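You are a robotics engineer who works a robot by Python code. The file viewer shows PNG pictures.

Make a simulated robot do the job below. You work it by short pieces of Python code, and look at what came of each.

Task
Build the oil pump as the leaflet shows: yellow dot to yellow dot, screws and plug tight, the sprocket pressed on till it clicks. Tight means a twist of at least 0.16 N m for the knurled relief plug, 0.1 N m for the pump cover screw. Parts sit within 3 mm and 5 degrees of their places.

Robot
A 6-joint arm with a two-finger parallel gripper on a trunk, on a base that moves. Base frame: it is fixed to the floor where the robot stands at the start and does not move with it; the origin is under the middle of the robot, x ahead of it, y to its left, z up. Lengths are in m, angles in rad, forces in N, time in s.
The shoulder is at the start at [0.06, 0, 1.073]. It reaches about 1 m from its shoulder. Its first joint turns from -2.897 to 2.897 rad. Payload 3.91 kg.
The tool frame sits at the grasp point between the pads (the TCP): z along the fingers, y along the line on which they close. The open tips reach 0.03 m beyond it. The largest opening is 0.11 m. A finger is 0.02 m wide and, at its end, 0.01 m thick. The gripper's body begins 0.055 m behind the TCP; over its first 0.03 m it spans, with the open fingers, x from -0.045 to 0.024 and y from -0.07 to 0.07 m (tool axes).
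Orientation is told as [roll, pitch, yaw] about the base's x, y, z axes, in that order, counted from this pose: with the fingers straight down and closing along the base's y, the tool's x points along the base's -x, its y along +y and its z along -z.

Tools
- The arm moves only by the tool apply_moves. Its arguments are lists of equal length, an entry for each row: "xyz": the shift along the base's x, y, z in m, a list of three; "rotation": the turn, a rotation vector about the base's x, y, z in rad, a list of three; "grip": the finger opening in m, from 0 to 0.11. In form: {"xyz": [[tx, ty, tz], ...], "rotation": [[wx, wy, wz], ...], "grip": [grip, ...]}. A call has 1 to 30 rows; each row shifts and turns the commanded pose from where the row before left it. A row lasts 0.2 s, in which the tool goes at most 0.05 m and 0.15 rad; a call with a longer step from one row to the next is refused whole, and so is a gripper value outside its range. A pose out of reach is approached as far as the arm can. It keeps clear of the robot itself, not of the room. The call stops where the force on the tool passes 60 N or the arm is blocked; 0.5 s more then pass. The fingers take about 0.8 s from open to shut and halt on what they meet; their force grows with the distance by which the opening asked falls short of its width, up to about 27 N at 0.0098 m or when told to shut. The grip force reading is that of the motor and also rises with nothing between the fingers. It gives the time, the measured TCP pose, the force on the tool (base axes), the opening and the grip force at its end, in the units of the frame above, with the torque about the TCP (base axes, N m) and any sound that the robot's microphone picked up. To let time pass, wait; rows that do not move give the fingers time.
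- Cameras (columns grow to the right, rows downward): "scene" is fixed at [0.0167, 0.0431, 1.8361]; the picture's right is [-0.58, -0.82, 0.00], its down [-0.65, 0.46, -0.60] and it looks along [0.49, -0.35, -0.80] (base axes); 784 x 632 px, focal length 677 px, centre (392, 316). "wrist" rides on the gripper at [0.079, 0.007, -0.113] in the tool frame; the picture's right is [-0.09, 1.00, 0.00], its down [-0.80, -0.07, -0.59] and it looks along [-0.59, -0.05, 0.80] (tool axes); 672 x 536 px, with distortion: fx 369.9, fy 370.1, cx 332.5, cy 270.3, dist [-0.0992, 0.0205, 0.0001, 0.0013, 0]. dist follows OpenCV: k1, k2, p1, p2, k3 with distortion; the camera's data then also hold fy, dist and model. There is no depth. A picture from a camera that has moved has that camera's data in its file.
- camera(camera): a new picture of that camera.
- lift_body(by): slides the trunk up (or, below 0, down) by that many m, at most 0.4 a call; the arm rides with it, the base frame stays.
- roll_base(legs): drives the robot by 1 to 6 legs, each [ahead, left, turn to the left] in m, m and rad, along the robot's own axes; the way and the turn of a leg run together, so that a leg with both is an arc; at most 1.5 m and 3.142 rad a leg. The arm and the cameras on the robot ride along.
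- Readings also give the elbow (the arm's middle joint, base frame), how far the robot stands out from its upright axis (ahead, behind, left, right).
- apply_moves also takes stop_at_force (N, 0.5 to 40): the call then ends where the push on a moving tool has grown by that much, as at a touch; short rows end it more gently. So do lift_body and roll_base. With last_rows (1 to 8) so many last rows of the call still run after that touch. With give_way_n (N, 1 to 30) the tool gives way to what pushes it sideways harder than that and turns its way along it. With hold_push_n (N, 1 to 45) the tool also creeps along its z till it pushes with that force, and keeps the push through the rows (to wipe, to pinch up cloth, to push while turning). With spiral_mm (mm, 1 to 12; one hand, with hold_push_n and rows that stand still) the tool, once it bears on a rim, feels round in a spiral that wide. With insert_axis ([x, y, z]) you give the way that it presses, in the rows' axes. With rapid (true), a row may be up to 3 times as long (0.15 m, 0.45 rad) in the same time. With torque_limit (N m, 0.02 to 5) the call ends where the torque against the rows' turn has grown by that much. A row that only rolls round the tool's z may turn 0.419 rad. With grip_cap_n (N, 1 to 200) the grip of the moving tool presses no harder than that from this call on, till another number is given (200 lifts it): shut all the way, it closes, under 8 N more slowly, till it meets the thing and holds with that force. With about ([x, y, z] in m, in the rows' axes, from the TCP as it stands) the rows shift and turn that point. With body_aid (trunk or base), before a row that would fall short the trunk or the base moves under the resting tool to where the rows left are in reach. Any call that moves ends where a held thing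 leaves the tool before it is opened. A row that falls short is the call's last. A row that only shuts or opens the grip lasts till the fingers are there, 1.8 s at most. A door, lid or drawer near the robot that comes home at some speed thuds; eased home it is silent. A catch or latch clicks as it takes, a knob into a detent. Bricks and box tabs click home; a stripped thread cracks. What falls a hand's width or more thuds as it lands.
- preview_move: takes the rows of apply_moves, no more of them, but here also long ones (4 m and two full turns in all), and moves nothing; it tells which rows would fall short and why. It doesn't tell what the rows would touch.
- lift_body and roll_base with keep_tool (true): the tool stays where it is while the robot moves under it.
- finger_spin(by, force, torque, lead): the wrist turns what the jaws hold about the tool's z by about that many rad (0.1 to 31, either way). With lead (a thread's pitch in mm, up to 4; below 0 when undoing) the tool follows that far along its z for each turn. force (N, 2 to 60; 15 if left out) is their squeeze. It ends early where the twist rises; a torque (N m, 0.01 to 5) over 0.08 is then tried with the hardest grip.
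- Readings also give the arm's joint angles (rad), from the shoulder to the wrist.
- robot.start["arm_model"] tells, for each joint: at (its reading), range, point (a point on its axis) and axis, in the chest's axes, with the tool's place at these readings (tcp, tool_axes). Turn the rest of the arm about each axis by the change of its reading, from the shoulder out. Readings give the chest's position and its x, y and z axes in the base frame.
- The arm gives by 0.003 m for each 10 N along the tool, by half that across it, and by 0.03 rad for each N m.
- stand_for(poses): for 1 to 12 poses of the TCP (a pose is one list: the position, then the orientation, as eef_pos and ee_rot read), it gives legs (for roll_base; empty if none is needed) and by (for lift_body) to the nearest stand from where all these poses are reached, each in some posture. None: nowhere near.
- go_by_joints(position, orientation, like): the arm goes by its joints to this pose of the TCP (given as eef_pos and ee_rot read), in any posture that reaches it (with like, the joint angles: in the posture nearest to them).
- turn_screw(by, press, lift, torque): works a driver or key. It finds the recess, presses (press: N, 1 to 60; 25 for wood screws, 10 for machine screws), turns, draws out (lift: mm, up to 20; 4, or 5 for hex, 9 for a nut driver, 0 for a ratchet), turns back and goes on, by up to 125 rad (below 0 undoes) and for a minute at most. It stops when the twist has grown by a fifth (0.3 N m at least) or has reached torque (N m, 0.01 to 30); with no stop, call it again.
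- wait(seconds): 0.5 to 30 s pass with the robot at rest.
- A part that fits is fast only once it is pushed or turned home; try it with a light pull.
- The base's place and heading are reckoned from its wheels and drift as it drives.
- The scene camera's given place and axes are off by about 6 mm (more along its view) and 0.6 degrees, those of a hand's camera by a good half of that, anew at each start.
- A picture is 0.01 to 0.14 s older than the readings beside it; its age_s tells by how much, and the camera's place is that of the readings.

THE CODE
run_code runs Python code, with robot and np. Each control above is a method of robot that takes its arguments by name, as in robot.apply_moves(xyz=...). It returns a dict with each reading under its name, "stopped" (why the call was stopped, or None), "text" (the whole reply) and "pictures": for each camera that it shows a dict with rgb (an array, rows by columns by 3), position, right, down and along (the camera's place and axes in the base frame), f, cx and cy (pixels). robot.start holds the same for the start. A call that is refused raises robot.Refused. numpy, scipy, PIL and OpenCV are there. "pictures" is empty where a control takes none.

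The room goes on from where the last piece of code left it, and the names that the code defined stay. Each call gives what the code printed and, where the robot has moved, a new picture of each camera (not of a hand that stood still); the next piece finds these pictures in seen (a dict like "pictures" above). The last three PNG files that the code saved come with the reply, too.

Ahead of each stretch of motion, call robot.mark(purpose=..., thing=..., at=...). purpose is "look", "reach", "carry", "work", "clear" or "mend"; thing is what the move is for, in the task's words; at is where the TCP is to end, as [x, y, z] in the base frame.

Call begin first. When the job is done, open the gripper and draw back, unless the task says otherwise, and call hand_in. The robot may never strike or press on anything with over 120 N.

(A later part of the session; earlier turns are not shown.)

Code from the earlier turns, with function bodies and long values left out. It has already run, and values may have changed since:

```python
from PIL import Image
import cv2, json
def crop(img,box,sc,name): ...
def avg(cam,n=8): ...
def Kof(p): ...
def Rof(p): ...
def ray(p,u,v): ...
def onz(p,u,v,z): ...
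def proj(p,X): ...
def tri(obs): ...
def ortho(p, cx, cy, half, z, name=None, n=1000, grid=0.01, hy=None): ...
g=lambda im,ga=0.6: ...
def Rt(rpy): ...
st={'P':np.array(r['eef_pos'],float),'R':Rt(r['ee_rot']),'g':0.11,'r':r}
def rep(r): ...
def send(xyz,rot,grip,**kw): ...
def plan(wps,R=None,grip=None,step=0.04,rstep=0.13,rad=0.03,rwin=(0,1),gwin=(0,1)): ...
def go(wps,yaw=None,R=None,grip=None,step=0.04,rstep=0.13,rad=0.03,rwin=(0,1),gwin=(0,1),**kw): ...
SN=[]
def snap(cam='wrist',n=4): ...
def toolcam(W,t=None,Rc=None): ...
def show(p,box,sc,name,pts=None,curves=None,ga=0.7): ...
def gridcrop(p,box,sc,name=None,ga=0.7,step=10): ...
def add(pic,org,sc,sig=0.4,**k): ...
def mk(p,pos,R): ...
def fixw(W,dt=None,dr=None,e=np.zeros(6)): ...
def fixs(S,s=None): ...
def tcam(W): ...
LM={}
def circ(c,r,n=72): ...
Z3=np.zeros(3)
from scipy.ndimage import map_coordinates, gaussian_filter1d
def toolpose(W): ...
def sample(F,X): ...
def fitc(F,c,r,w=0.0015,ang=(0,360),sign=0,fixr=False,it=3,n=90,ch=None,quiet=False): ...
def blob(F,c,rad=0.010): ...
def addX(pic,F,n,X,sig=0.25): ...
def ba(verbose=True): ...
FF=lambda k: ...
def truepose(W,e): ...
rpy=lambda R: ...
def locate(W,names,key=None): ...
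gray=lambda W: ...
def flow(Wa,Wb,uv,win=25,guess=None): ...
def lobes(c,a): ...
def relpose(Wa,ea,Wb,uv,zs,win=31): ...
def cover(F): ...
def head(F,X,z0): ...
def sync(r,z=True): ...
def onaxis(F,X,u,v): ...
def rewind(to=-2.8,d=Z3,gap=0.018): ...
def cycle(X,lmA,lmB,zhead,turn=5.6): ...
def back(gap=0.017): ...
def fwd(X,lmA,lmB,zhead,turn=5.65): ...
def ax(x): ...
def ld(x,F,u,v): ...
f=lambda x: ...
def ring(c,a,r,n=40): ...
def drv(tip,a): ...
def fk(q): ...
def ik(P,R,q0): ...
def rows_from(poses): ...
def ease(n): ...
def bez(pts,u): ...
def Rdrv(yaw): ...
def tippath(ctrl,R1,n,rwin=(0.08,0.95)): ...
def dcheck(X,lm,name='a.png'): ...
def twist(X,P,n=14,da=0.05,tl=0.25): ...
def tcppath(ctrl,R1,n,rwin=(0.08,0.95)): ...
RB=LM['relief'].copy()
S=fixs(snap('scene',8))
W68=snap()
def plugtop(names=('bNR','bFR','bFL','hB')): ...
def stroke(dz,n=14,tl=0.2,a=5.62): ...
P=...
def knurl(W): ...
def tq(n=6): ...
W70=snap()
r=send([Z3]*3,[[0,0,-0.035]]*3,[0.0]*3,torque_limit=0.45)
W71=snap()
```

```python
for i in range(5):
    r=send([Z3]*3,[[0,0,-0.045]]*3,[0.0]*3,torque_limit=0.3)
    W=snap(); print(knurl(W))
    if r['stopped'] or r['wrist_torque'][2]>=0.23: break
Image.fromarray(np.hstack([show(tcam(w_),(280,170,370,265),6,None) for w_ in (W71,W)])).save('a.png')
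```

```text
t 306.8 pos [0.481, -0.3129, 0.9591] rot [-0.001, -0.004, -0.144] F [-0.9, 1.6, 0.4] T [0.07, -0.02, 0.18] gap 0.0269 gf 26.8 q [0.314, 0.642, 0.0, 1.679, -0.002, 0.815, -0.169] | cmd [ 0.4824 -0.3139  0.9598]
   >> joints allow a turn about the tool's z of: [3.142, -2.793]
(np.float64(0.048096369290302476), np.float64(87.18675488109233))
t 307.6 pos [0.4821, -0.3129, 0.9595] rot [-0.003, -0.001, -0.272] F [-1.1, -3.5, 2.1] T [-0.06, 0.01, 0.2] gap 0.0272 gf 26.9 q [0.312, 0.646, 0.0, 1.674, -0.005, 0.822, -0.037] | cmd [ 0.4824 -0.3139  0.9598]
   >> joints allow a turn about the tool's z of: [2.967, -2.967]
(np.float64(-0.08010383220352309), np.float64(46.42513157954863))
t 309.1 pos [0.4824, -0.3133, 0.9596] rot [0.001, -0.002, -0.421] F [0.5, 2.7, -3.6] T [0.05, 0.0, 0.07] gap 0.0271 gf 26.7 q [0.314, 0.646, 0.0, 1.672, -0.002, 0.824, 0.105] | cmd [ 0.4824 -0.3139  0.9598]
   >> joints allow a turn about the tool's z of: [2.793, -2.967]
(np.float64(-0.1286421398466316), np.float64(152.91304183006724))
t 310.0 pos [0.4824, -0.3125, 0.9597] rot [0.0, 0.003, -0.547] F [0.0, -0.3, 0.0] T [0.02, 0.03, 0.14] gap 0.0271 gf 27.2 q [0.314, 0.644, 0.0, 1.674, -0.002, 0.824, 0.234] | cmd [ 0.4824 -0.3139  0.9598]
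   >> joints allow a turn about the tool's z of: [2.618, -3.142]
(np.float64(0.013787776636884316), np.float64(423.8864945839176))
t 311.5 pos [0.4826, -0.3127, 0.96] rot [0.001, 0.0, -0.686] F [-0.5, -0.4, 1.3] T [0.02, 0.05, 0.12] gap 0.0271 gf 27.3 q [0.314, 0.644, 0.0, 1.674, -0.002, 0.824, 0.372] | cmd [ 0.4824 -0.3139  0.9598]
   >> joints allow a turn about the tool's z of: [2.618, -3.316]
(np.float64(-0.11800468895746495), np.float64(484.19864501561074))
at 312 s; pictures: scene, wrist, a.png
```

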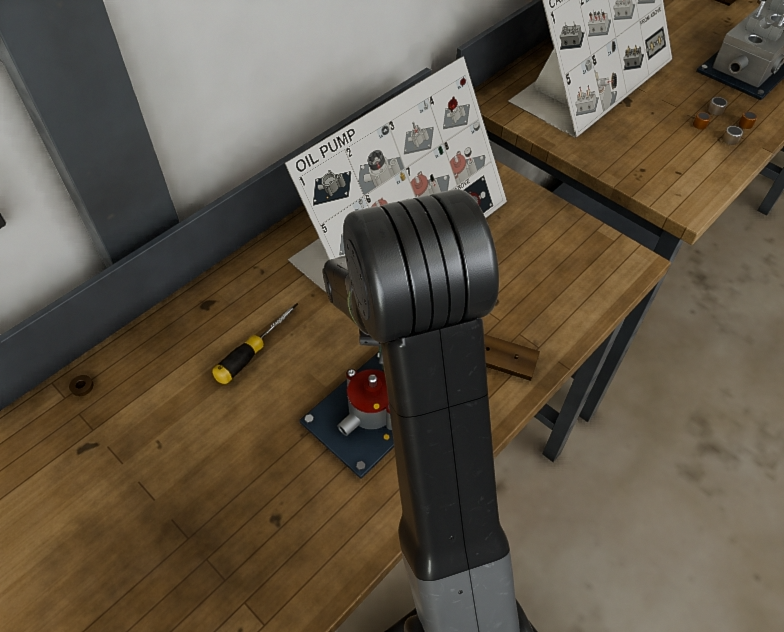

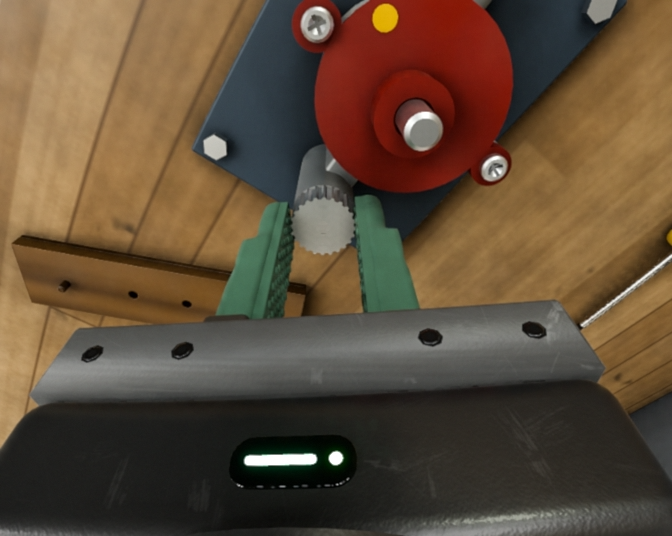

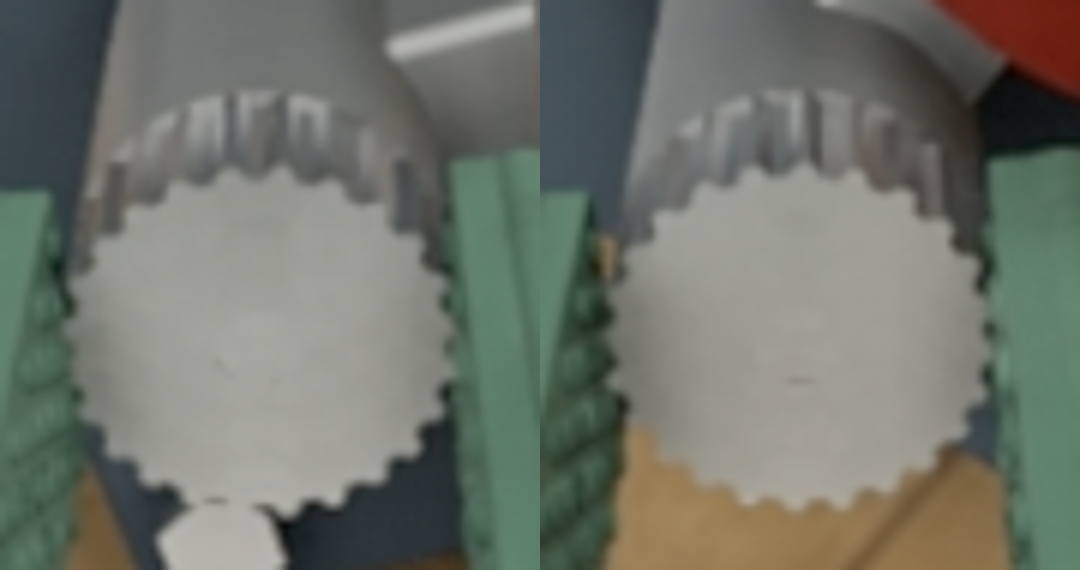

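```python
r=robot.finger_spin(by=0.6,force=60,torque=0.22)
print(r['text'])
```

```text
clock: 314.6
eef_pos: [0.4807, -0.3127, 0.9622]
ee_rot: [-0.004, -0.002, -1.29]
contact_force: [-0.3, 0.5, -0.4]
mean force: [-0.5, 0.05, -0.55]
wrist_torque: [-0.04, -0.01, -0.01]
finger_gap: 0.042
grip_force: 0.0
joint angles: [0.312, 0.642, 0.0, 1.672, -0.005, 0.829, 0.979]
elbow: [0.2786, -0.18, 1.4462]
trunk travel left (down, up): [-0.488, 0.052]
robot x, y, heading: [0.0195, -0.1098, -0.003]
stands out: [0.544, 0.28, 0.28, 0.28]
chest position: [0.0143, -0.1112, 1.0734]
chest axes: [[1.0, -0.0008, -0.001], [0.0008, 1.0, 0.0006], [0.001, -0.0006, 1.0]]
fingers rolled: 0.593
strokes: 1
at 315 s; pictures: scene, wrist
```

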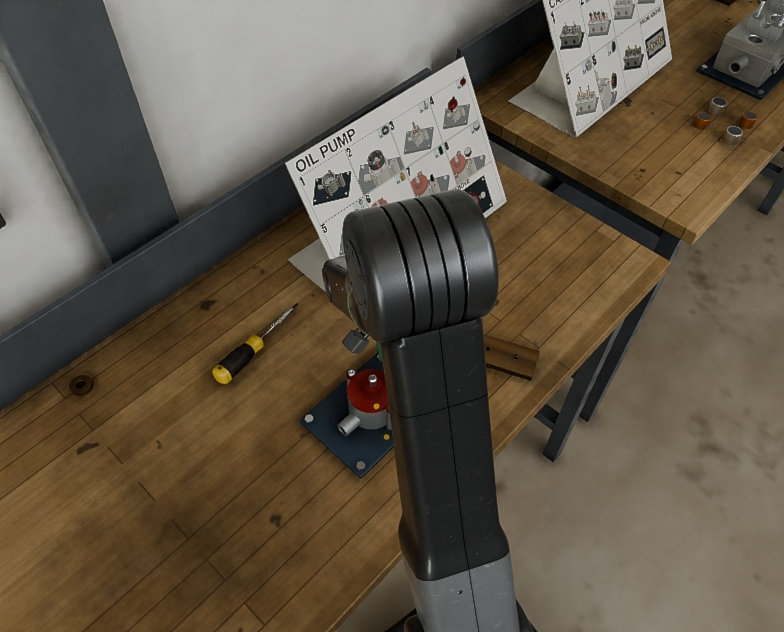

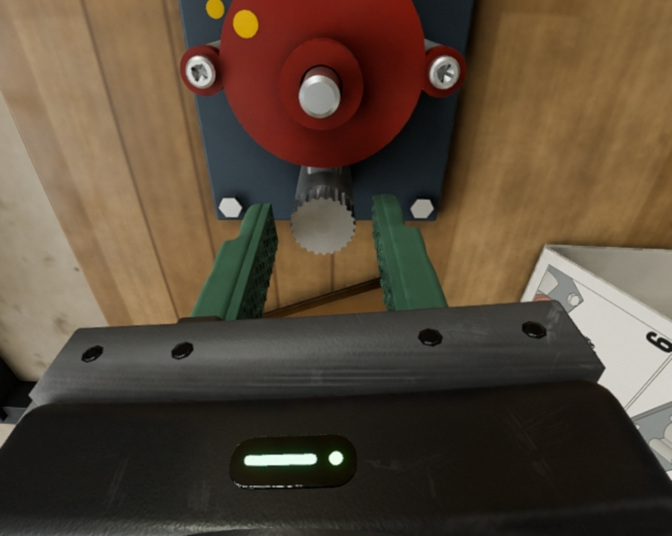

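```python
st['r']=r; st['P']=np.array(r['eef_pos']); st['R']=Rt([0,0,r['ee_rot'][2]]); st['g']=0.042
W72=snap(n=8)
def knurl2(W):
    T=tcam(W); c,_=fitc(T,[0,0,0.0215],0.0133,w=0.002,sign=0,fixr=True,quiet=True)
    c,_=fitc(T,c,0.0133,w=0.0012,sign=-1,fixr=True,quiet=True)
    out=[]
    for a0 in (0,180):
        t=np.radians(np.linspace(a0-50,a0+50,200)); D=np.c_[np.cos(t),np.sin(t),0*t]
        I=sample(T,c+0.0134*D[None])[0]; I0=sample(T,c+0.0115*D[None])[0]; I1=sample(T,c+0.015*D[None])[0]
        I1=gaussian_filter1d(I1,10,axis=0); s=((I-I1)*(I0-I1)).sum(1)/(((I0-I1)**2).sum(1)+200)
        s=s-gaussian_filter1d(s,20)
        out.append((s*np.hanning(200)*np.exp(-24j*t)).sum())
    z=out[0]/abs(out[0])+out[1]/abs(out[1])
    yaw=rpy(toolpose(W)[1])[2]
    return np.angle(z*np.exp(24j*yaw))/24,abs(z),yaw
for W in SN[-9:]: print(np.round(knurl2(W),3))
F72,P,R=locate(W72,['bNR','bFR','hA','hB','cd'])
c,_=fitc(F72,[RB[0],RB[1],0.9382],0.0133,w=0.002,sign=-1,fixr=True); onaxis(F72,RB,*proj(F72,c)[0])
print(R.T@(RB-P))
show(F72,(250,130,410,290),6,'a.png',curves=[circ(RB,0.014)])
```

```text
[-0.005  1.993  2.489]
[0.118 1.774 0.087]
[ 0.041  1.965 -0.004]
[ 0.018  2.    -0.143]
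[-0.007  1.918 -0.272]
[-0.023  1.995 -0.421]
[-0.023  1.946 -0.546]
[-0.022  1.986 -0.686]
[-0.035  1.588 -1.29 ]
located [ 0.4823 -0.3123  0.9615] [-0.0045  0.0009 -1.288 ] cmd [ 0.4807 -0.3127  0.9622] [ 0.    0.   -1.29] 
  e [ 0.5  0.1 -0.5  1.6  1.8  1.9] res {'bNR': [-0.1, -0.5], 'bFR': [-0.3, 0.1], 'hA': [0.1, 0.6], 'hB': [0.3, -0.8], 'cd': [-0.1, 0.2]}
  circle [ 0.4821 -0.3127  0.9382] r 0.0133 inl 33 / 90
on axis z 0.9388 side [0.0002 0.    ]
[ 0.0001 -0.0004  0.0354]
at 315 s; pictures: a.png
```

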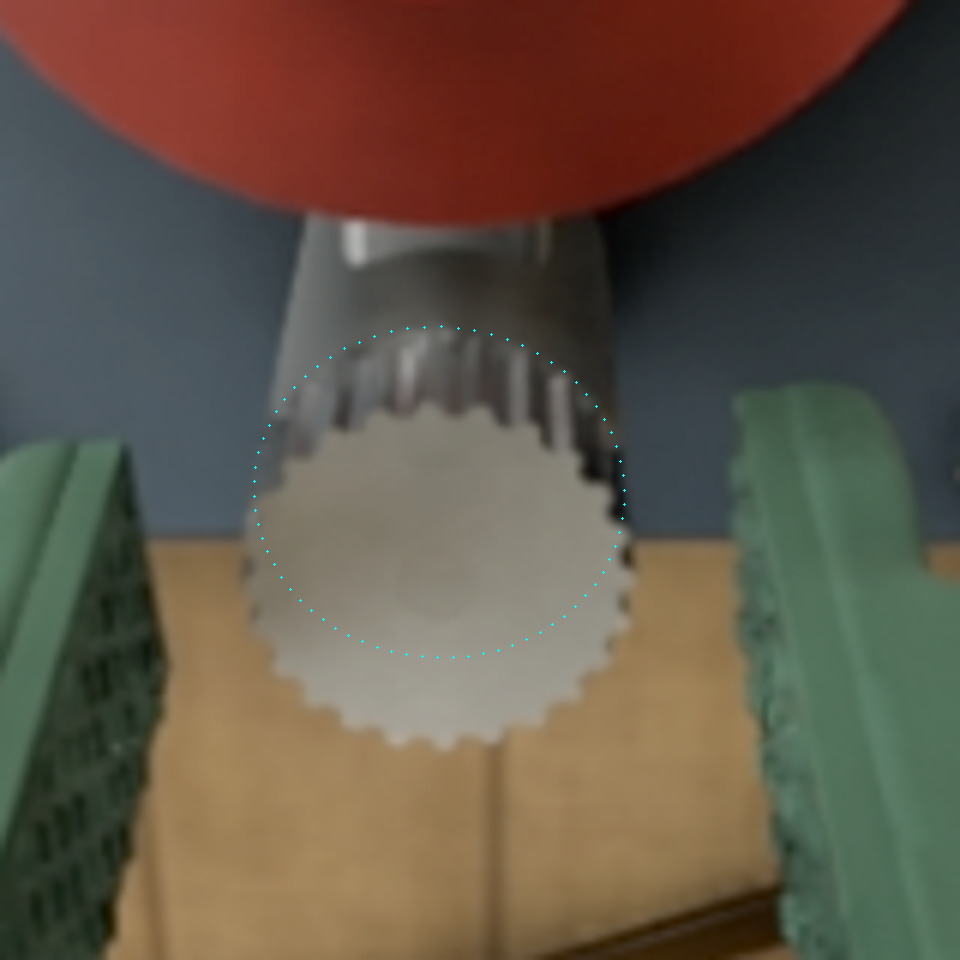

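```python
send([[0,0,-0.0022],Z3],[Z3,Z3],[0.034,0.0])
def tmean(r,n=3):
    v=[r['wrist_torque'][2]]+[robot.wait(seconds=0.5)['wrist_torque'][2] for i in range(n)]
    print('  twist',v,np.mean(v)); return np.mean(v)
for i in range(3):
    r=send([Z3]*2,[[0,0,-0.04 if i==0 else -0.025]]*2,[0.0]*2,torque_limit=0.4)
    m=tmean(r); W=snap(); print(np.round(knurl2(W),3))
    if m>=0.19: break
```

```text
t 315.9 pos [0.4814, -0.3121, 0.958] rot [-0.003, -0.006, -1.292] F [-1.1, -0.4, -0.3] T [0.05, 0.07, 0.04] gap 0.027 gf 26.5 q [0.312, 0.646, 0.0, 1.677, -0.007, 0.813, 0.984] | cmd [ 0.4807 -0.3127  0.96  ]
   >> joints allow a turn about the tool's z of: [1.92, -3.84]
t 316.7 pos [0.4814, -0.3122, 0.958] rot [0.0, 0.002, -1.362] F [-1.9, -0.6, -0.2] T [0.0, 0.08, 0.18] gap 0.0272 gf 27.2 q [0.314, 0.648, 0.0, 1.674, 0.0, 0.82, 1.047] | cmd [ 0.4807 -0.3127  0.96  ]
   >> joints allow a turn about the tool's z of: [1.92, -4.014]
  twist [0.18, 0.15, 0.2, 0.09] 0.155
[-0.032  1.999 -1.363]
t 318.8 pos [0.4815, -0.3124, 0.958] rot [-0.005, -0.001, -1.417] F [-1.5, -3.9, -1.1] T [-0.05, 0.04, 0.15] gap 0.0272 gf 27.4 q [0.312, 0.648, 0.0, 1.674, -0.005, 0.82, 1.107] | cmd [ 0.4807 -0.3127  0.96  ]
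   >> joints allow a turn about the tool's z of: [1.92, -4.014]
  twist [0.15, 0.15, 0.15, 0.14] 0.1475
[-0.036  2.    -1.418]
t 320.9 pos [0.4815, -0.3123, 0.958] rot [-0.006, -0.002, -1.462] F [-1.6, -0.2, 1.5] T [-0.01, -0.03, 0.19] gap 0.0272 gf 27.1 q [0.312, 0.649, 0.0, 1.674, -0.005, 0.822, 1.155] | cmd [ 0.4807 -0.3127  0.96  ]
   >> joints allow a turn about the tool's z of: [1.745, -4.189]
  twist [0.19, 0.17, 0.14, 0.15] 0.1625
[-0.033  1.999 -1.463]
at 322 s; pictures: scene, wrist
```

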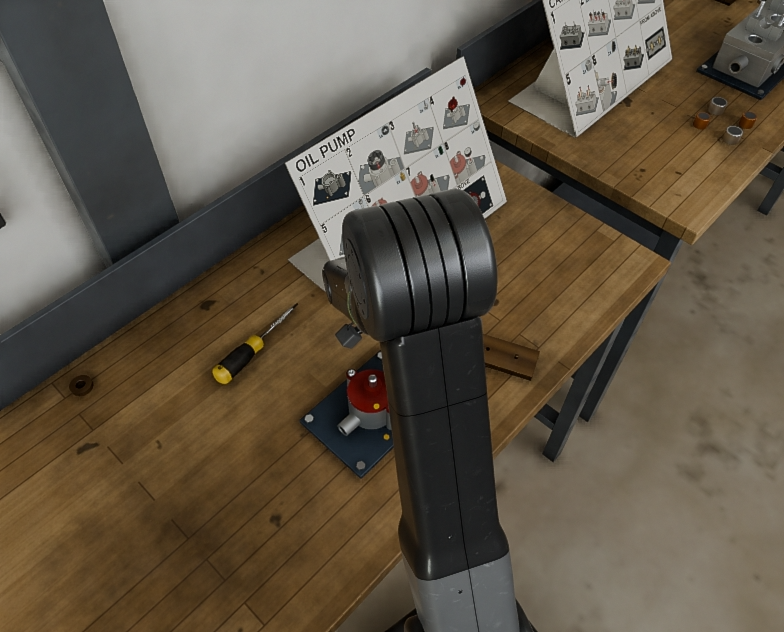

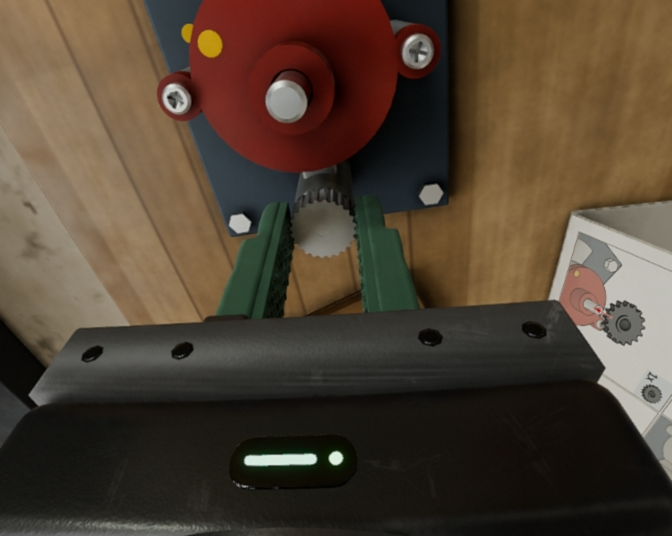

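```python
v=[robot.wait(seconds=0.5)['wrist_torque'][2] for i in range(6)]; b=np.mean(v); print(v,b)
r=send([Z3]*5,[[0,0,-0.05]]*5,[0.0]*5,torque_limit=float(max(0.02,0.21-b)))
m=tmean(r,2); W=snap(); print(np.round(knurl2(W),3))
```

```text
[0.15, 0.15, 0.09, 0.13, 0.1, 0.12] 0.12333333333333334
t 327.1 pos [0.4814, -0.3124, 0.9577] rot [-0.001, -0.003, -1.708] F [-0.3, 0.3, 0.1] T [0.0, 0.01, -0.09] gap 0.0268 gf 26.4 q [0.312, 0.648, 0.0, 1.676, -0.007, 0.819, 1.4] | cmd [ 0.4807 -0.3127  0.96  ]
   >> joints allow a turn about the tool's z of: [1.571, -4.363]
   >> stopped in row 5: the torque grew by the amount asked; the commanded pose is now the measured one
  twist [-0.09, -0.1, -0.16] -0.11666666666666665
[-0.032  1.989 -1.708]
at 328 s; pictures: scene, wrist
```

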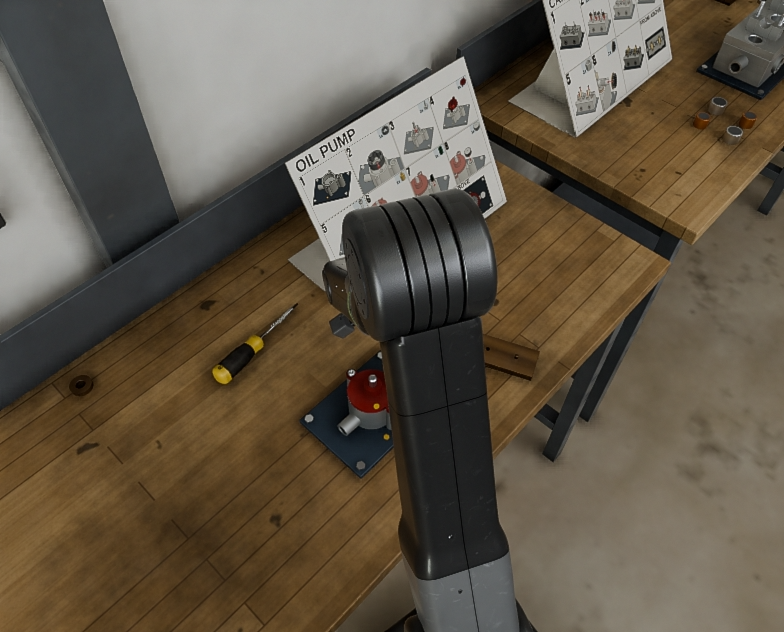

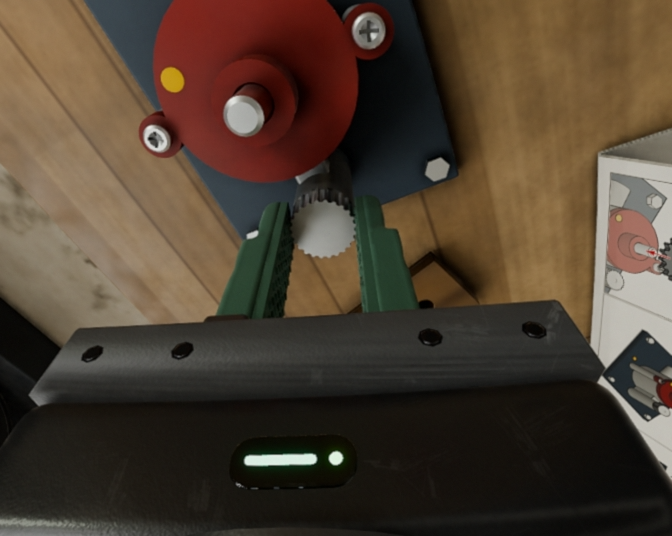

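```python
st['P']=np.array(r['eef_pos']); st['R']=Rt(r['ee_rot'])
robot.mark(purpose='clear',thing='knurled relief plug',at=[0.4815,-0.3125,0.985])
send([Z3],[Z3],[0.035])
SK=LM['sprk'].copy()
robot.mark(purpose='reach',thing='sprocket',at=[float(SK[0]),float(SK[1]),0.896])
p0=st['P'].copy()
go([p0+[0,0,0.035],[SK[0]-0.008,SK[1]+0.02,0.96],[SK[0],SK[1],0.935],[SK[0],SK[1],0.917]],yaw=-1.6,grip=0.04,rad=0.02,rwin=(0.15,0.9),gwin=(0.2,0.8))
W73=snap(); F73=fixw(W73)
show(F73,(240,120,420,300),5,'a.png',pts=[SK])
```

```text
t 328.9 pos [0.4817, -0.3124, 0.958] rot [-0.003, -0.003, -1.708] F [0.0, 1.0, -0.1] T [-0.02, -0.04, -0.01] gap 0.0349 gf 0.1 q [0.312, 0.648, 0.0, 1.674, -0.005, 0.82, 1.4] | cmd [ 0.4814 -0.3124  0.9577]
   >> mean force: [-0.14, 0.06, -0.52]
   >> joints allow a turn about the tool's z of: [1.571, -4.363]
t 331.7 pos [0.5905, -0.5868, 0.9163] rot [0.001, -0.002, -1.603] F [0.2, -0.1, 0.2] T [-0.05, 0.04, 0.0] gap 0.0409 gf 0.0 q [0.651, 1.157, 0.0, 0.754, -0.002, 1.227, 0.953] | cmd [ 0.5895 -0.5879  0.917 ]
   >> joints allow a turn about the tool's z of: [1.92, -3.84]
at 332 s; pictures: scene, wrist, a.png
```

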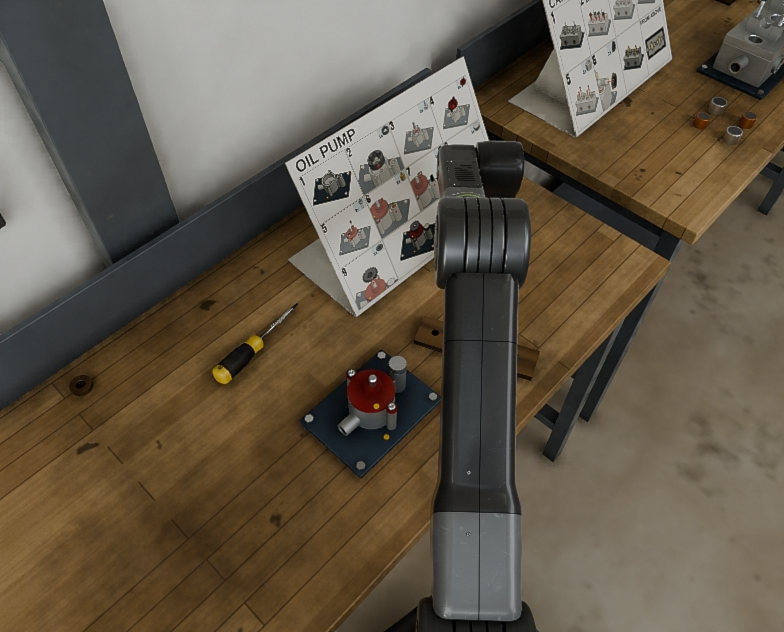

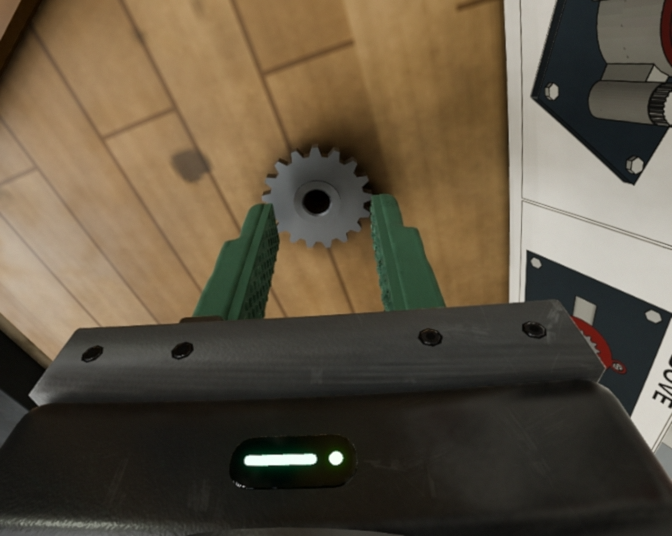

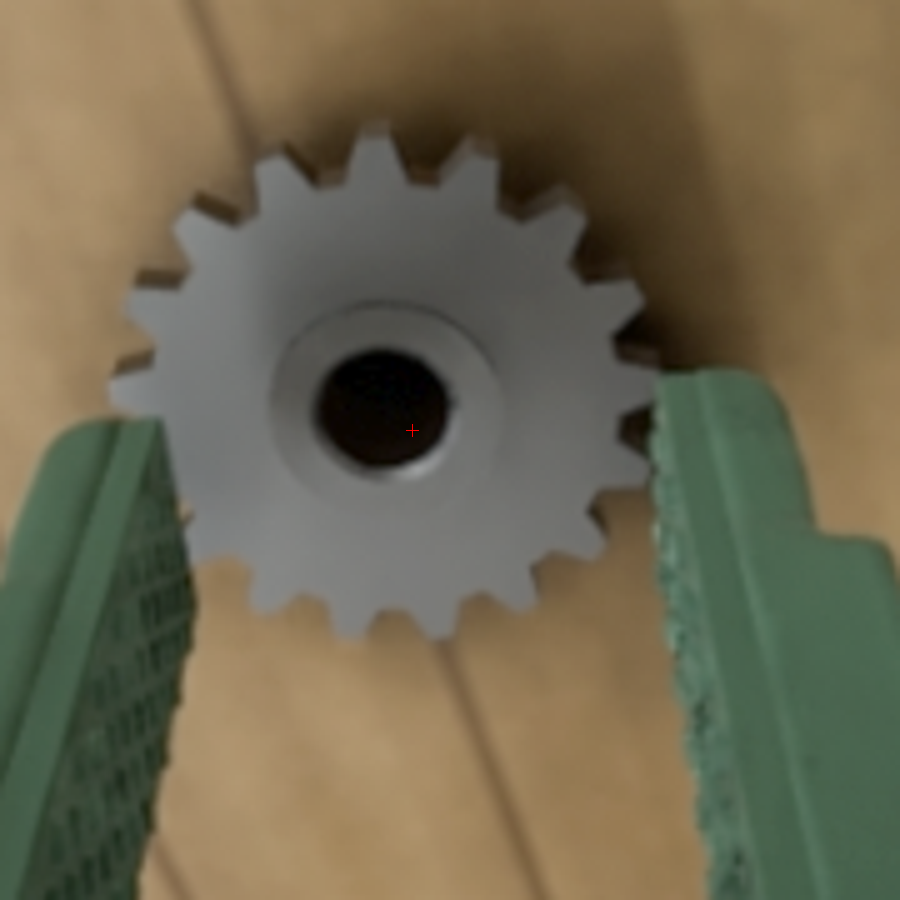

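```python
c0=onz(F73,240+383/5,120+409/5,0.872)
cbore,rb=fitc(F73,c0,0.0063,w=0.0015,sign=1)
chub,rh=fitc(F73,c0,0.011,w=0.0012,ang=(10,170))
uvb=proj(F73,cbore)[0]
vis=[]
for i,W in enumerate(SN[:-1]):
    F=fixw(W); cc=(cbore-F['position'])@Rof(F)
    if cc[2]<=0 or np.hypot(cc[0],cc[1])/cc[2]>1.1: continue
    u,v=proj(F,cbore)[0]
    if 30<u<640 and 30<v<300: vis.append((i,F,u,v))
print([(i,round(u),round(v)) for i,F,u,v in vis])
ims=[]
for i,F,u,v in vis[-12:]:
    im=show(F,(int(u)-35,int(v)-35,int(u)+35,int(v)+35),4,None,pts=[onz(F73,*uvb,z) for z in (0.866,0.872,0.878)])
    cv2.putText(im,str(i),(4,16),0,0.6,(255,255,0),2); ims.append(im)
while len(ims)%4: ims.append(ims[0]*0)
Image.fromarray(np.vstack([np.hstack(ims[k:k+4]) for k in range(0,len(ims),4)])).save('a.png')
ortho(F73,cbore[0],cbore[1],0.035,0.871,'b.png')
print(toolpose(W73)[0])
```

```text
circle [ 0.5871 -0.5853  0.872 ] r 0.0064 inl 73 / 90
  circle [ 0.587  -0.5849  0.872 ] r 0.0107 inl 67 / 90
[(2, 68, 299), (12, 56, 257), (13, 52, 252)]
[ 0.5905 -0.5865  0.9174]
at 332 s; pictures: a.png, b.png
```

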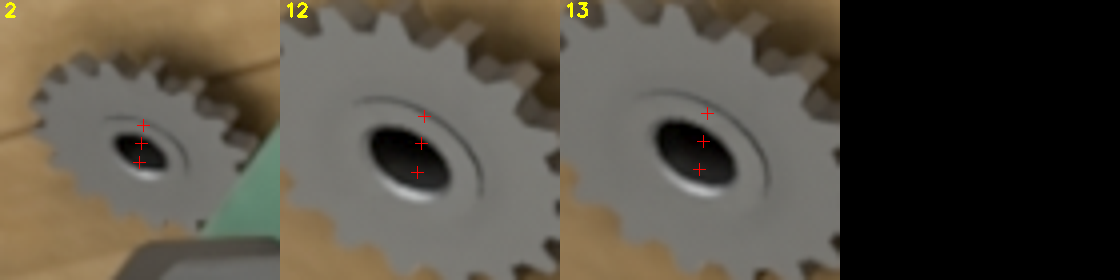

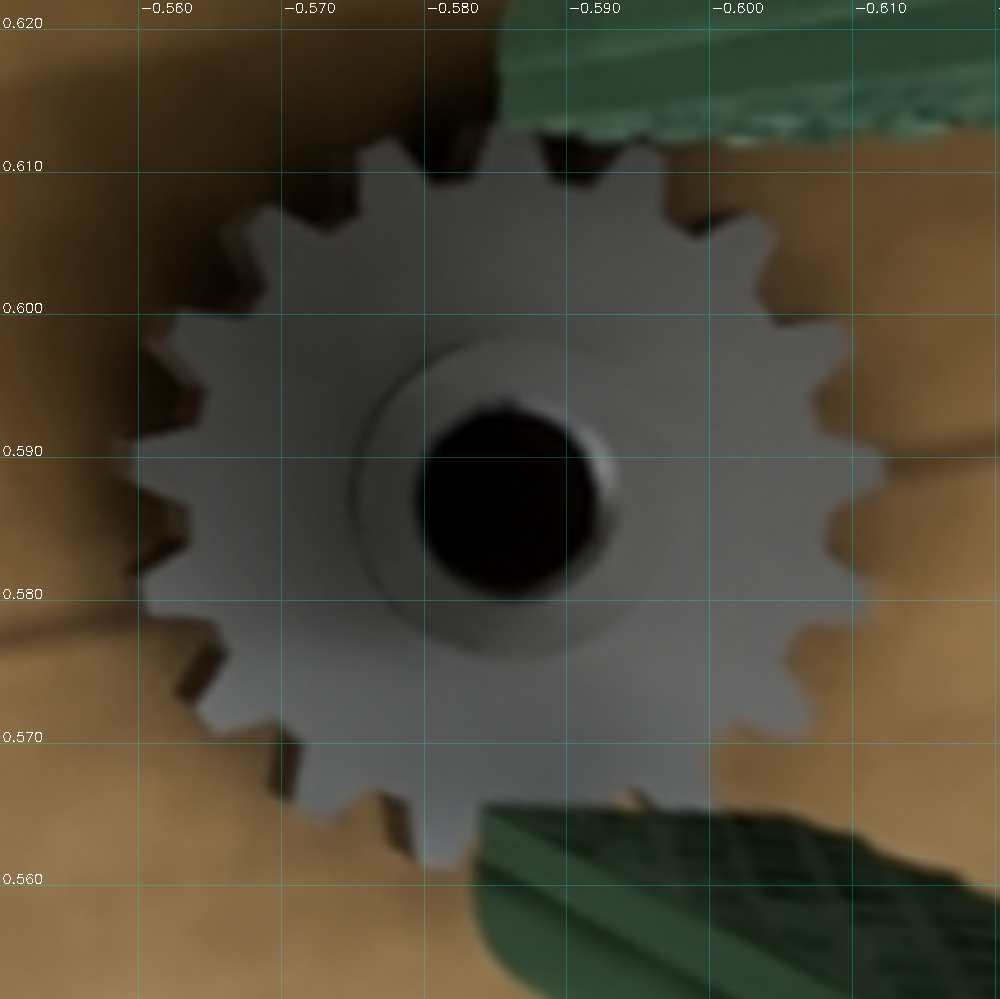

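```python
Image.fromarray(np.hstack([show(fixw(SN[-3]),(552,250,672,410),5,None,ga=1),show(fixw(W73),(532,240,672,400),5,None,ga=0.8)])).save('a.png')
print([(i,np.round(w['epos'],2).tolist(),round(w['erot'][2],2)) for i,w in enumerate(SN[:14])])
Image.fromarray(np.vstack([np.hstack([SN[0]['rgb'],SN[1]['rgb']]),np.hstack([SN[2]['rgb'],SN[12]['rgb']])])).save('b.png')
show(S,(335,170,510,315),6,'c.png',ga=0.9);
```

```text
[(0, [0.18, -0.43, 1.15], np.float64(0.0)), (1, [0.19, -0.55, 1.15], np.float64(0.0)), (2, [0.47, -0.34, 1.0], np.float64(-0.0)), (3, [0.81, -0.15, 0.96], np.float64(-0.0)), (4, [0.8, -0.17, 0.9], np.float64(-0.0)), (5, [0.8, -0.16, 0.9], np.float64(-0.0)), (6, [0.47, -0.26, 1.01], np.float64(0.2)), (7, [0.47, -0.25, 0.97], np.float64(0.21)), (8, [0.47, -0.25, 0.96], np.float64(0.21)), (9, [0.47, -0.25, 0.96], np.float64(0.21)), (10, [0.47, -0.25, 0.95], np.float64(0.21)), (11, [0.47, -0.25, 0.95], np.float64(0.21)), (12, [0.53, -0.43, 0.93], np.float64(0.21)), (13, [0.53, -0.43, 0.93], np.float64(0.21))]
at 332 s; pictures: a.png, b.png, c.png
```

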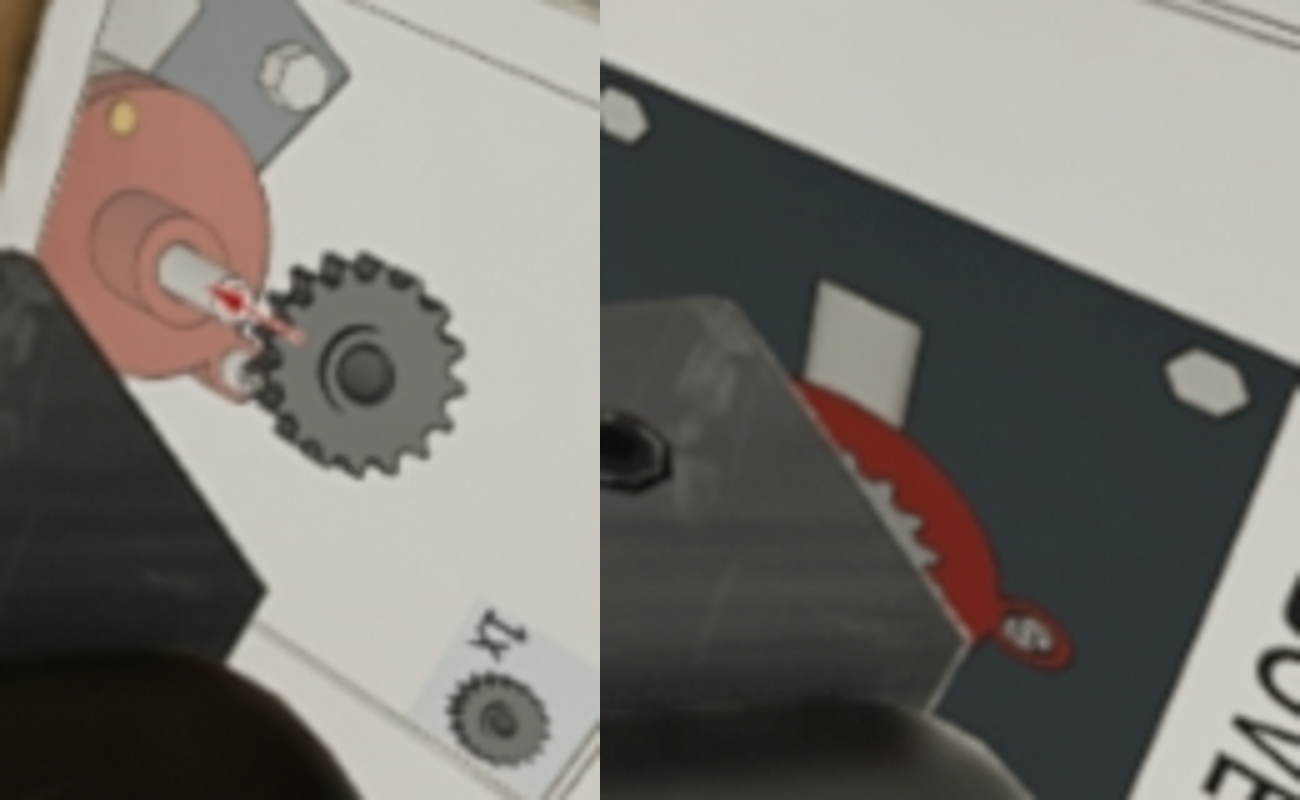

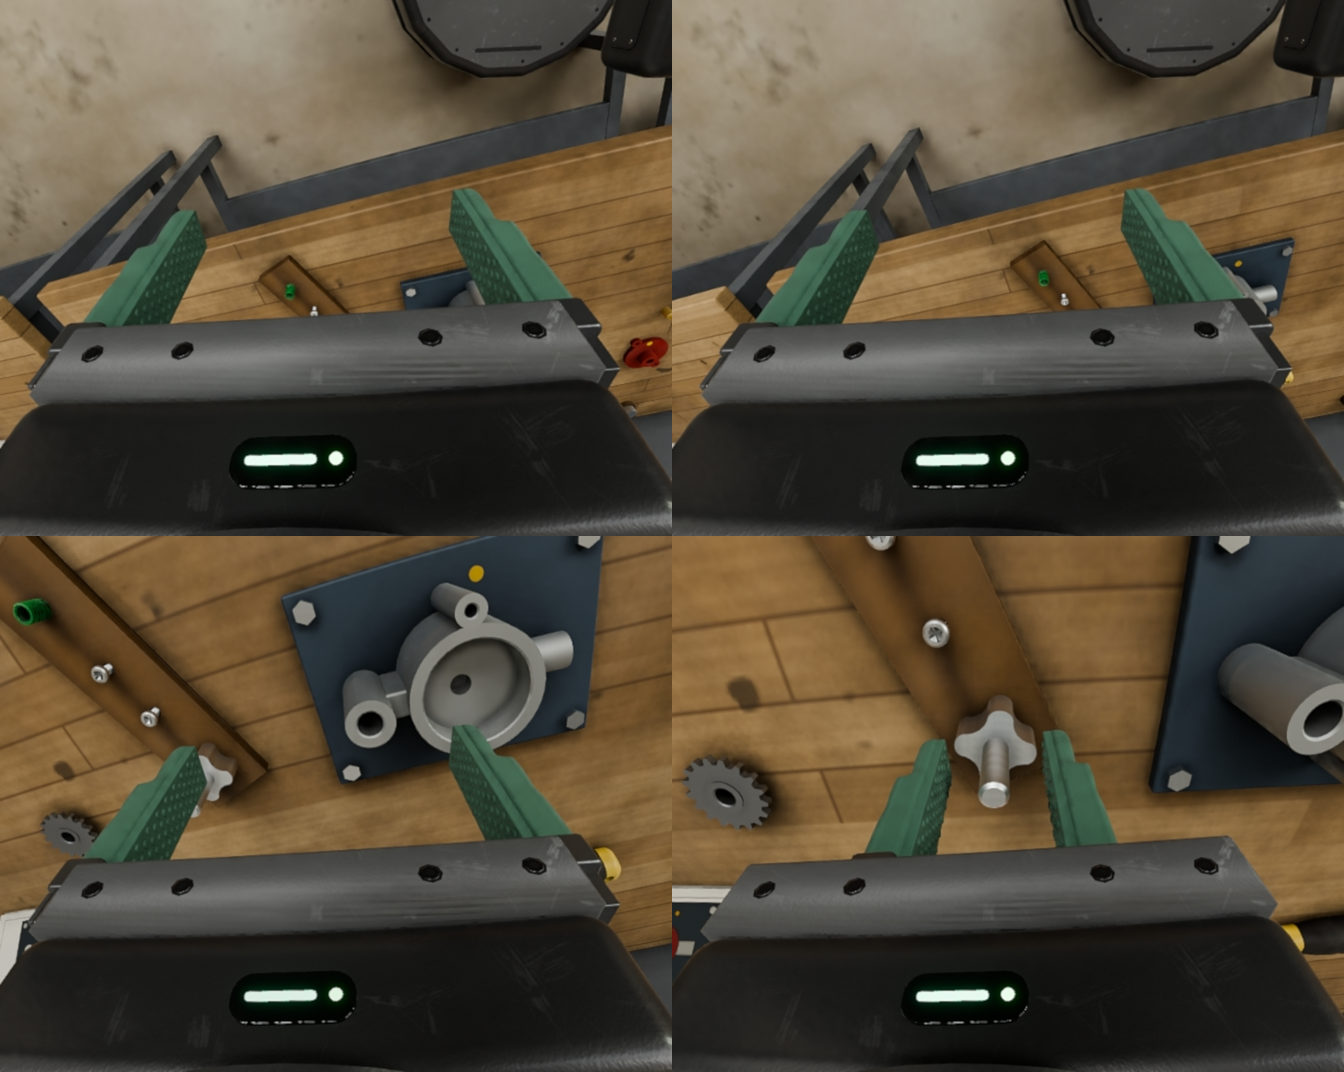

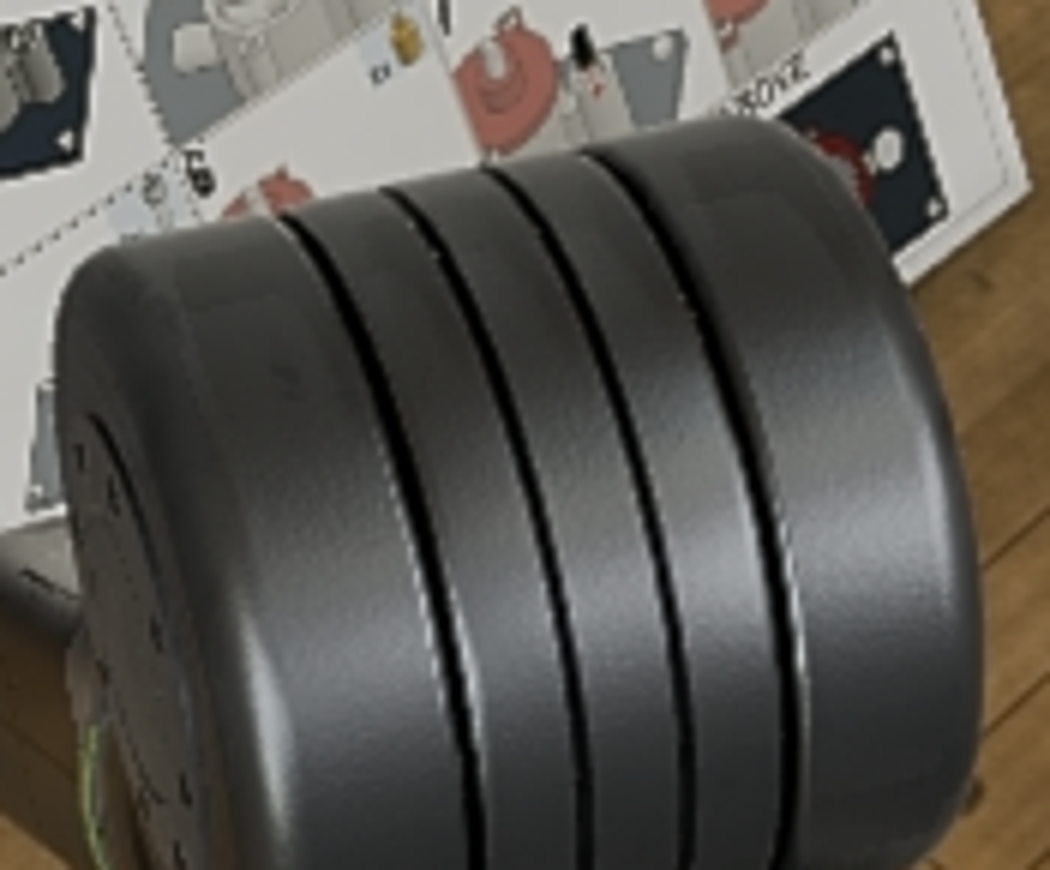

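```python
ctr=onz(F73,*proj(F73,[0.5872,-0.5858,0.871])[0],0.874); print(ctr)
P,R=toolpose(W73); d=ctr-P
dx=0.85*d[:2]
r=send([[dx[0]/2,dx[1]/2,-0.001],[dx[0]/2,dx[1]/2,-0.003],[0,0,-0.006],[0,0,-0.006],[0,0,-0.005]],[Z3]*5,[0.066]*5,stop_at_force=6)
W74=snap(); F74=fixw(W74)
P,R=toolpose(W74)
c2,r2=fitc(F74,ctr+[0,0,0.0005],0.0063,w=0.0015,sign=1)
print(tri([(F73,*uvb),(F74,*proj(F74,c2)[0])]), P)
ortho(F74,P[0],P[1],0.04,0.874,'a.png');
```

```text
[ 0.5875 -0.5844  0.874 ]
t 333.1 pos [0.5863, -0.5865, 0.8968] rot [0.001, 0.001, -1.597] F [-0.6, -0.1, 0.5] T [0.01, 0.03, -0.04] gap 0.0658 gf 0.0 q [0.654, 1.178, 0.0, 0.773, -0.002, 1.187, 0.944] | cmd [ 0.5869 -0.5861  0.896 ]
   >> joints allow a turn about the tool's z of: [1.92, -3.84]
  circle [ 0.5872 -0.5848  0.8745] r 0.0063 inl 63 / 90
(array([ 0.588 , -0.5804,  0.8823]), array([0.0001, 0.0001])) [ 0.5866 -0.5866  0.8973]
at 333 s; pictures: scene, wrist, a.png
```

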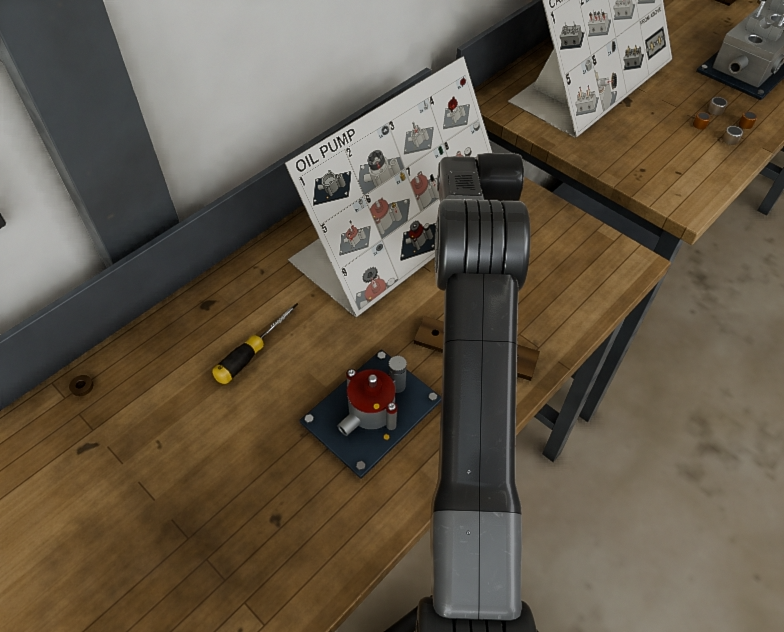

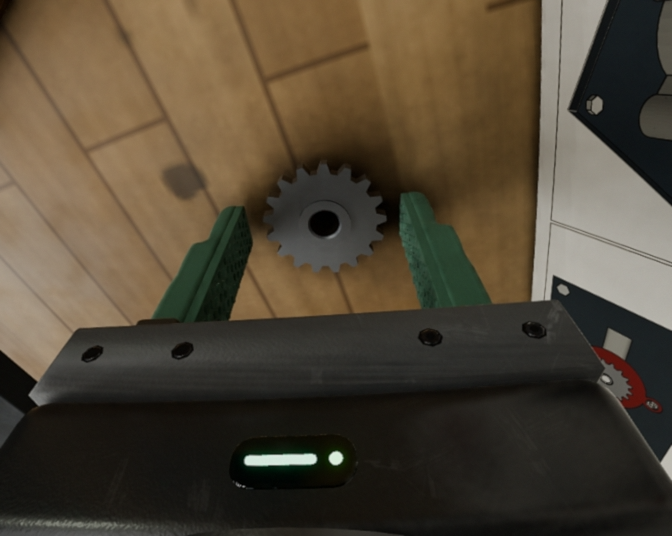

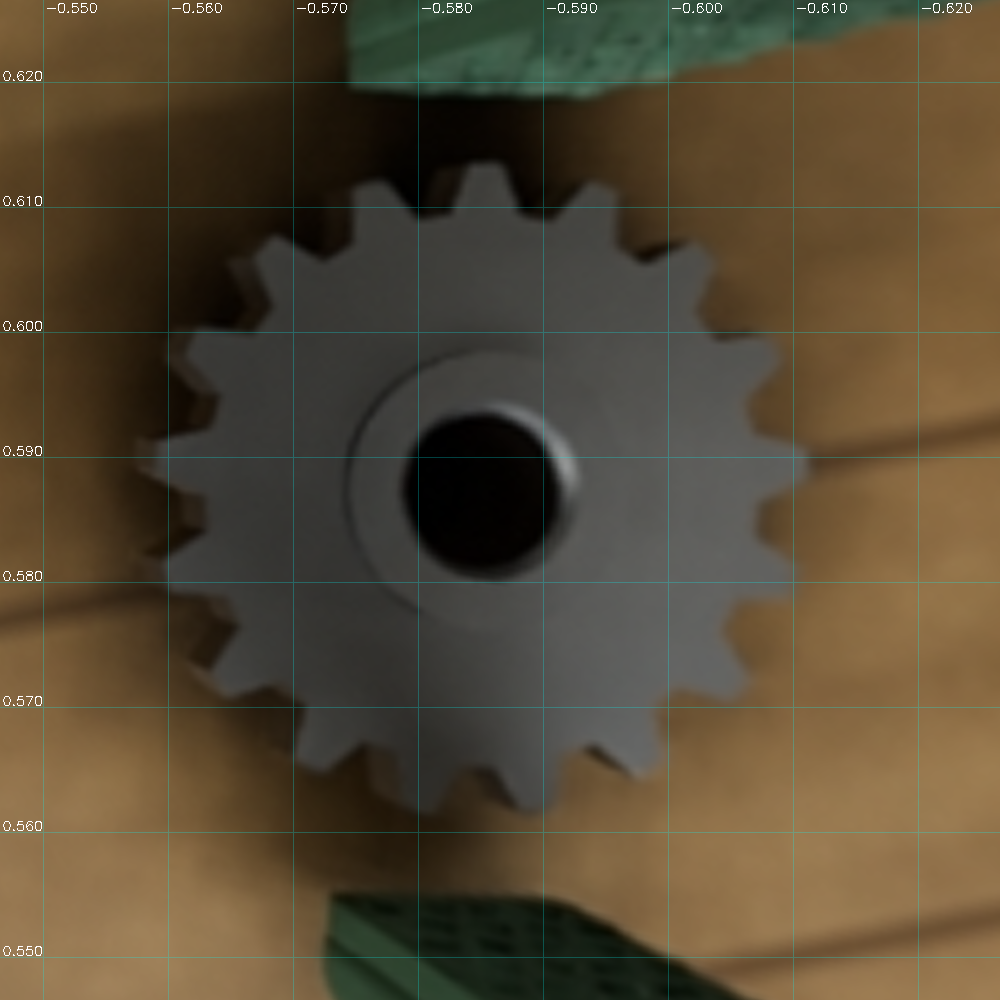

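```python
send([Z3],[Z3],[0.0])
W75=snap(); T=tcam(W75)
ct,rt=fitc(T,[0.0015,0,0.0225],0.0063,w=0.0015,sign=1)
obs=[];ims=[]
SH=np.array([0.4712,-0.257,0.960])
for W,nm in [(W68,['bFR','bFL','hB','bNL']),(W70,['bNR','bFL','hA','hB','cd','dot']),(W71,['bNR','bFL','hA','hB','cd','dot']),(W72,['bNR','bFR','hA','hB','cd'])]:
    F,P,R=locate(W,nm); c,r_=fitc(F,SH,0.0050,w=0.0018,sign=-1); obs.append((F,*proj(F,c)[0]))
    u,v=proj(F,c)[0]; ims.append(show(F,(int(u)-35,int(v)-40,int(u)+35,int(v)+40),4,None,pts=[c],curves=[circ(c,r_,24)]))
X,res=tri(obs); print(X,res)
Image.fromarray(np.hstack(ims)).save('a.png')
ortho(T,0,0,0.035,0.0233,'b.png');
```

```text
t 334.4 pos [0.5854, -0.5858, 0.8957] rot [0.003, 0.001, -1.599] F [0.1, 0.0, 0.8] T [0.0, -0.03, -0.02] gap 0.0509 gf 26.9 q [0.654, 1.176, 0.0, 0.777, 0.0, 1.183, 0.944] | cmd [ 0.5869 -0.5861  0.896 ]
   >> mean force: [0.02, -0.04, 0.0]
   >> joints allow a turn about the tool's z of: [1.92, -3.84]
  circle [ 0.0014 -0.0002  0.0225] r 0.0063 inl 74 / 90
located [ 0.4814 -0.3123  0.967 ] [-0.0011 -0.0003  3.1404] cmd [ 0.5869 -0.5861  0.896 ] [ 0.   0.  -1.6] 
  e [ 1.3 -0.2  0.5 -3.4 -2.5 -0.6] res {'bFR': [0.1, -0.1], 'bFL': [0.1, -0.2], 'hB': [-0.2, 0.2], 'bNL': [0.1, -0.1]}
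  circle [ 0.4706 -0.2566  0.96  ] r 0.0047 inl 78 / 90
located [ 0.4828 -0.3125  0.9597] [ 0.0031 -0.0007  0.0858] cmd [ 0.5869 -0.5861  0.896 ] [ 0.   0.  -1.6] 
  e [-0.6  0.3 -0.8  1.3  1.9 -1.1] res {'bNR': [0.2, -0.2], 'bFL': [-0.0, -0.1], 'hA': [0.1, 0.7], 'hB': [-0.0, 0.6], 'cd': [-0.6, -1.1], 'dot': [0.2, -0.2]}
  circle [ 0.4703 -0.258   0.96  ] r 0.0060 inl 90 / 90
located [ 0.4822 -0.3128  0.9595] [ 0.0064 -0.0017 -0.0042] cmd [ 0.5869 -0.5861  0.896 ] [ 0.   0.  -1.6] 
  e [-0.3  0.  -0.1  1.6  1.2  0.2] res {'bNR': [0.2, -0.0], 'bFL': [-0.0, -0.1], 'hA': [0.2, 0.5], 'hB': [-0.0, 0.5], 'cd': [-0.5, -1.1], 'dot': [0.2, -0.2]}
  circle [ 0.4702 -0.258   0.96  ] r 0.0060 inl 89 / 90
located [ 0.4823 -0.3123  0.9615] [-0.0045  0.0009 -1.288 ] cmd [ 0.5869 -0.5861  0.896 ] [ 0.   0.  -1.6] 
  e [ 0.5  0.1 -0.5  1.6  1.8  1.9] res {'bNR': [-0.1, -0.5], 'bFR': [-0.3, 0.1], 'hA': [0.1, 0.6], 'hB': [0.3, -0.8], 'cd': [-0.1, 0.2]}
  circle [ 0.4712 -0.257   0.96  ] r 0.0060 inl 90 / 90
[ 0.4708 -0.2573  0.9595] [0.0009 0.0005 0.0005 0.0004]
at 334 s; pictures: scene, wrist, a.png, b.png
```

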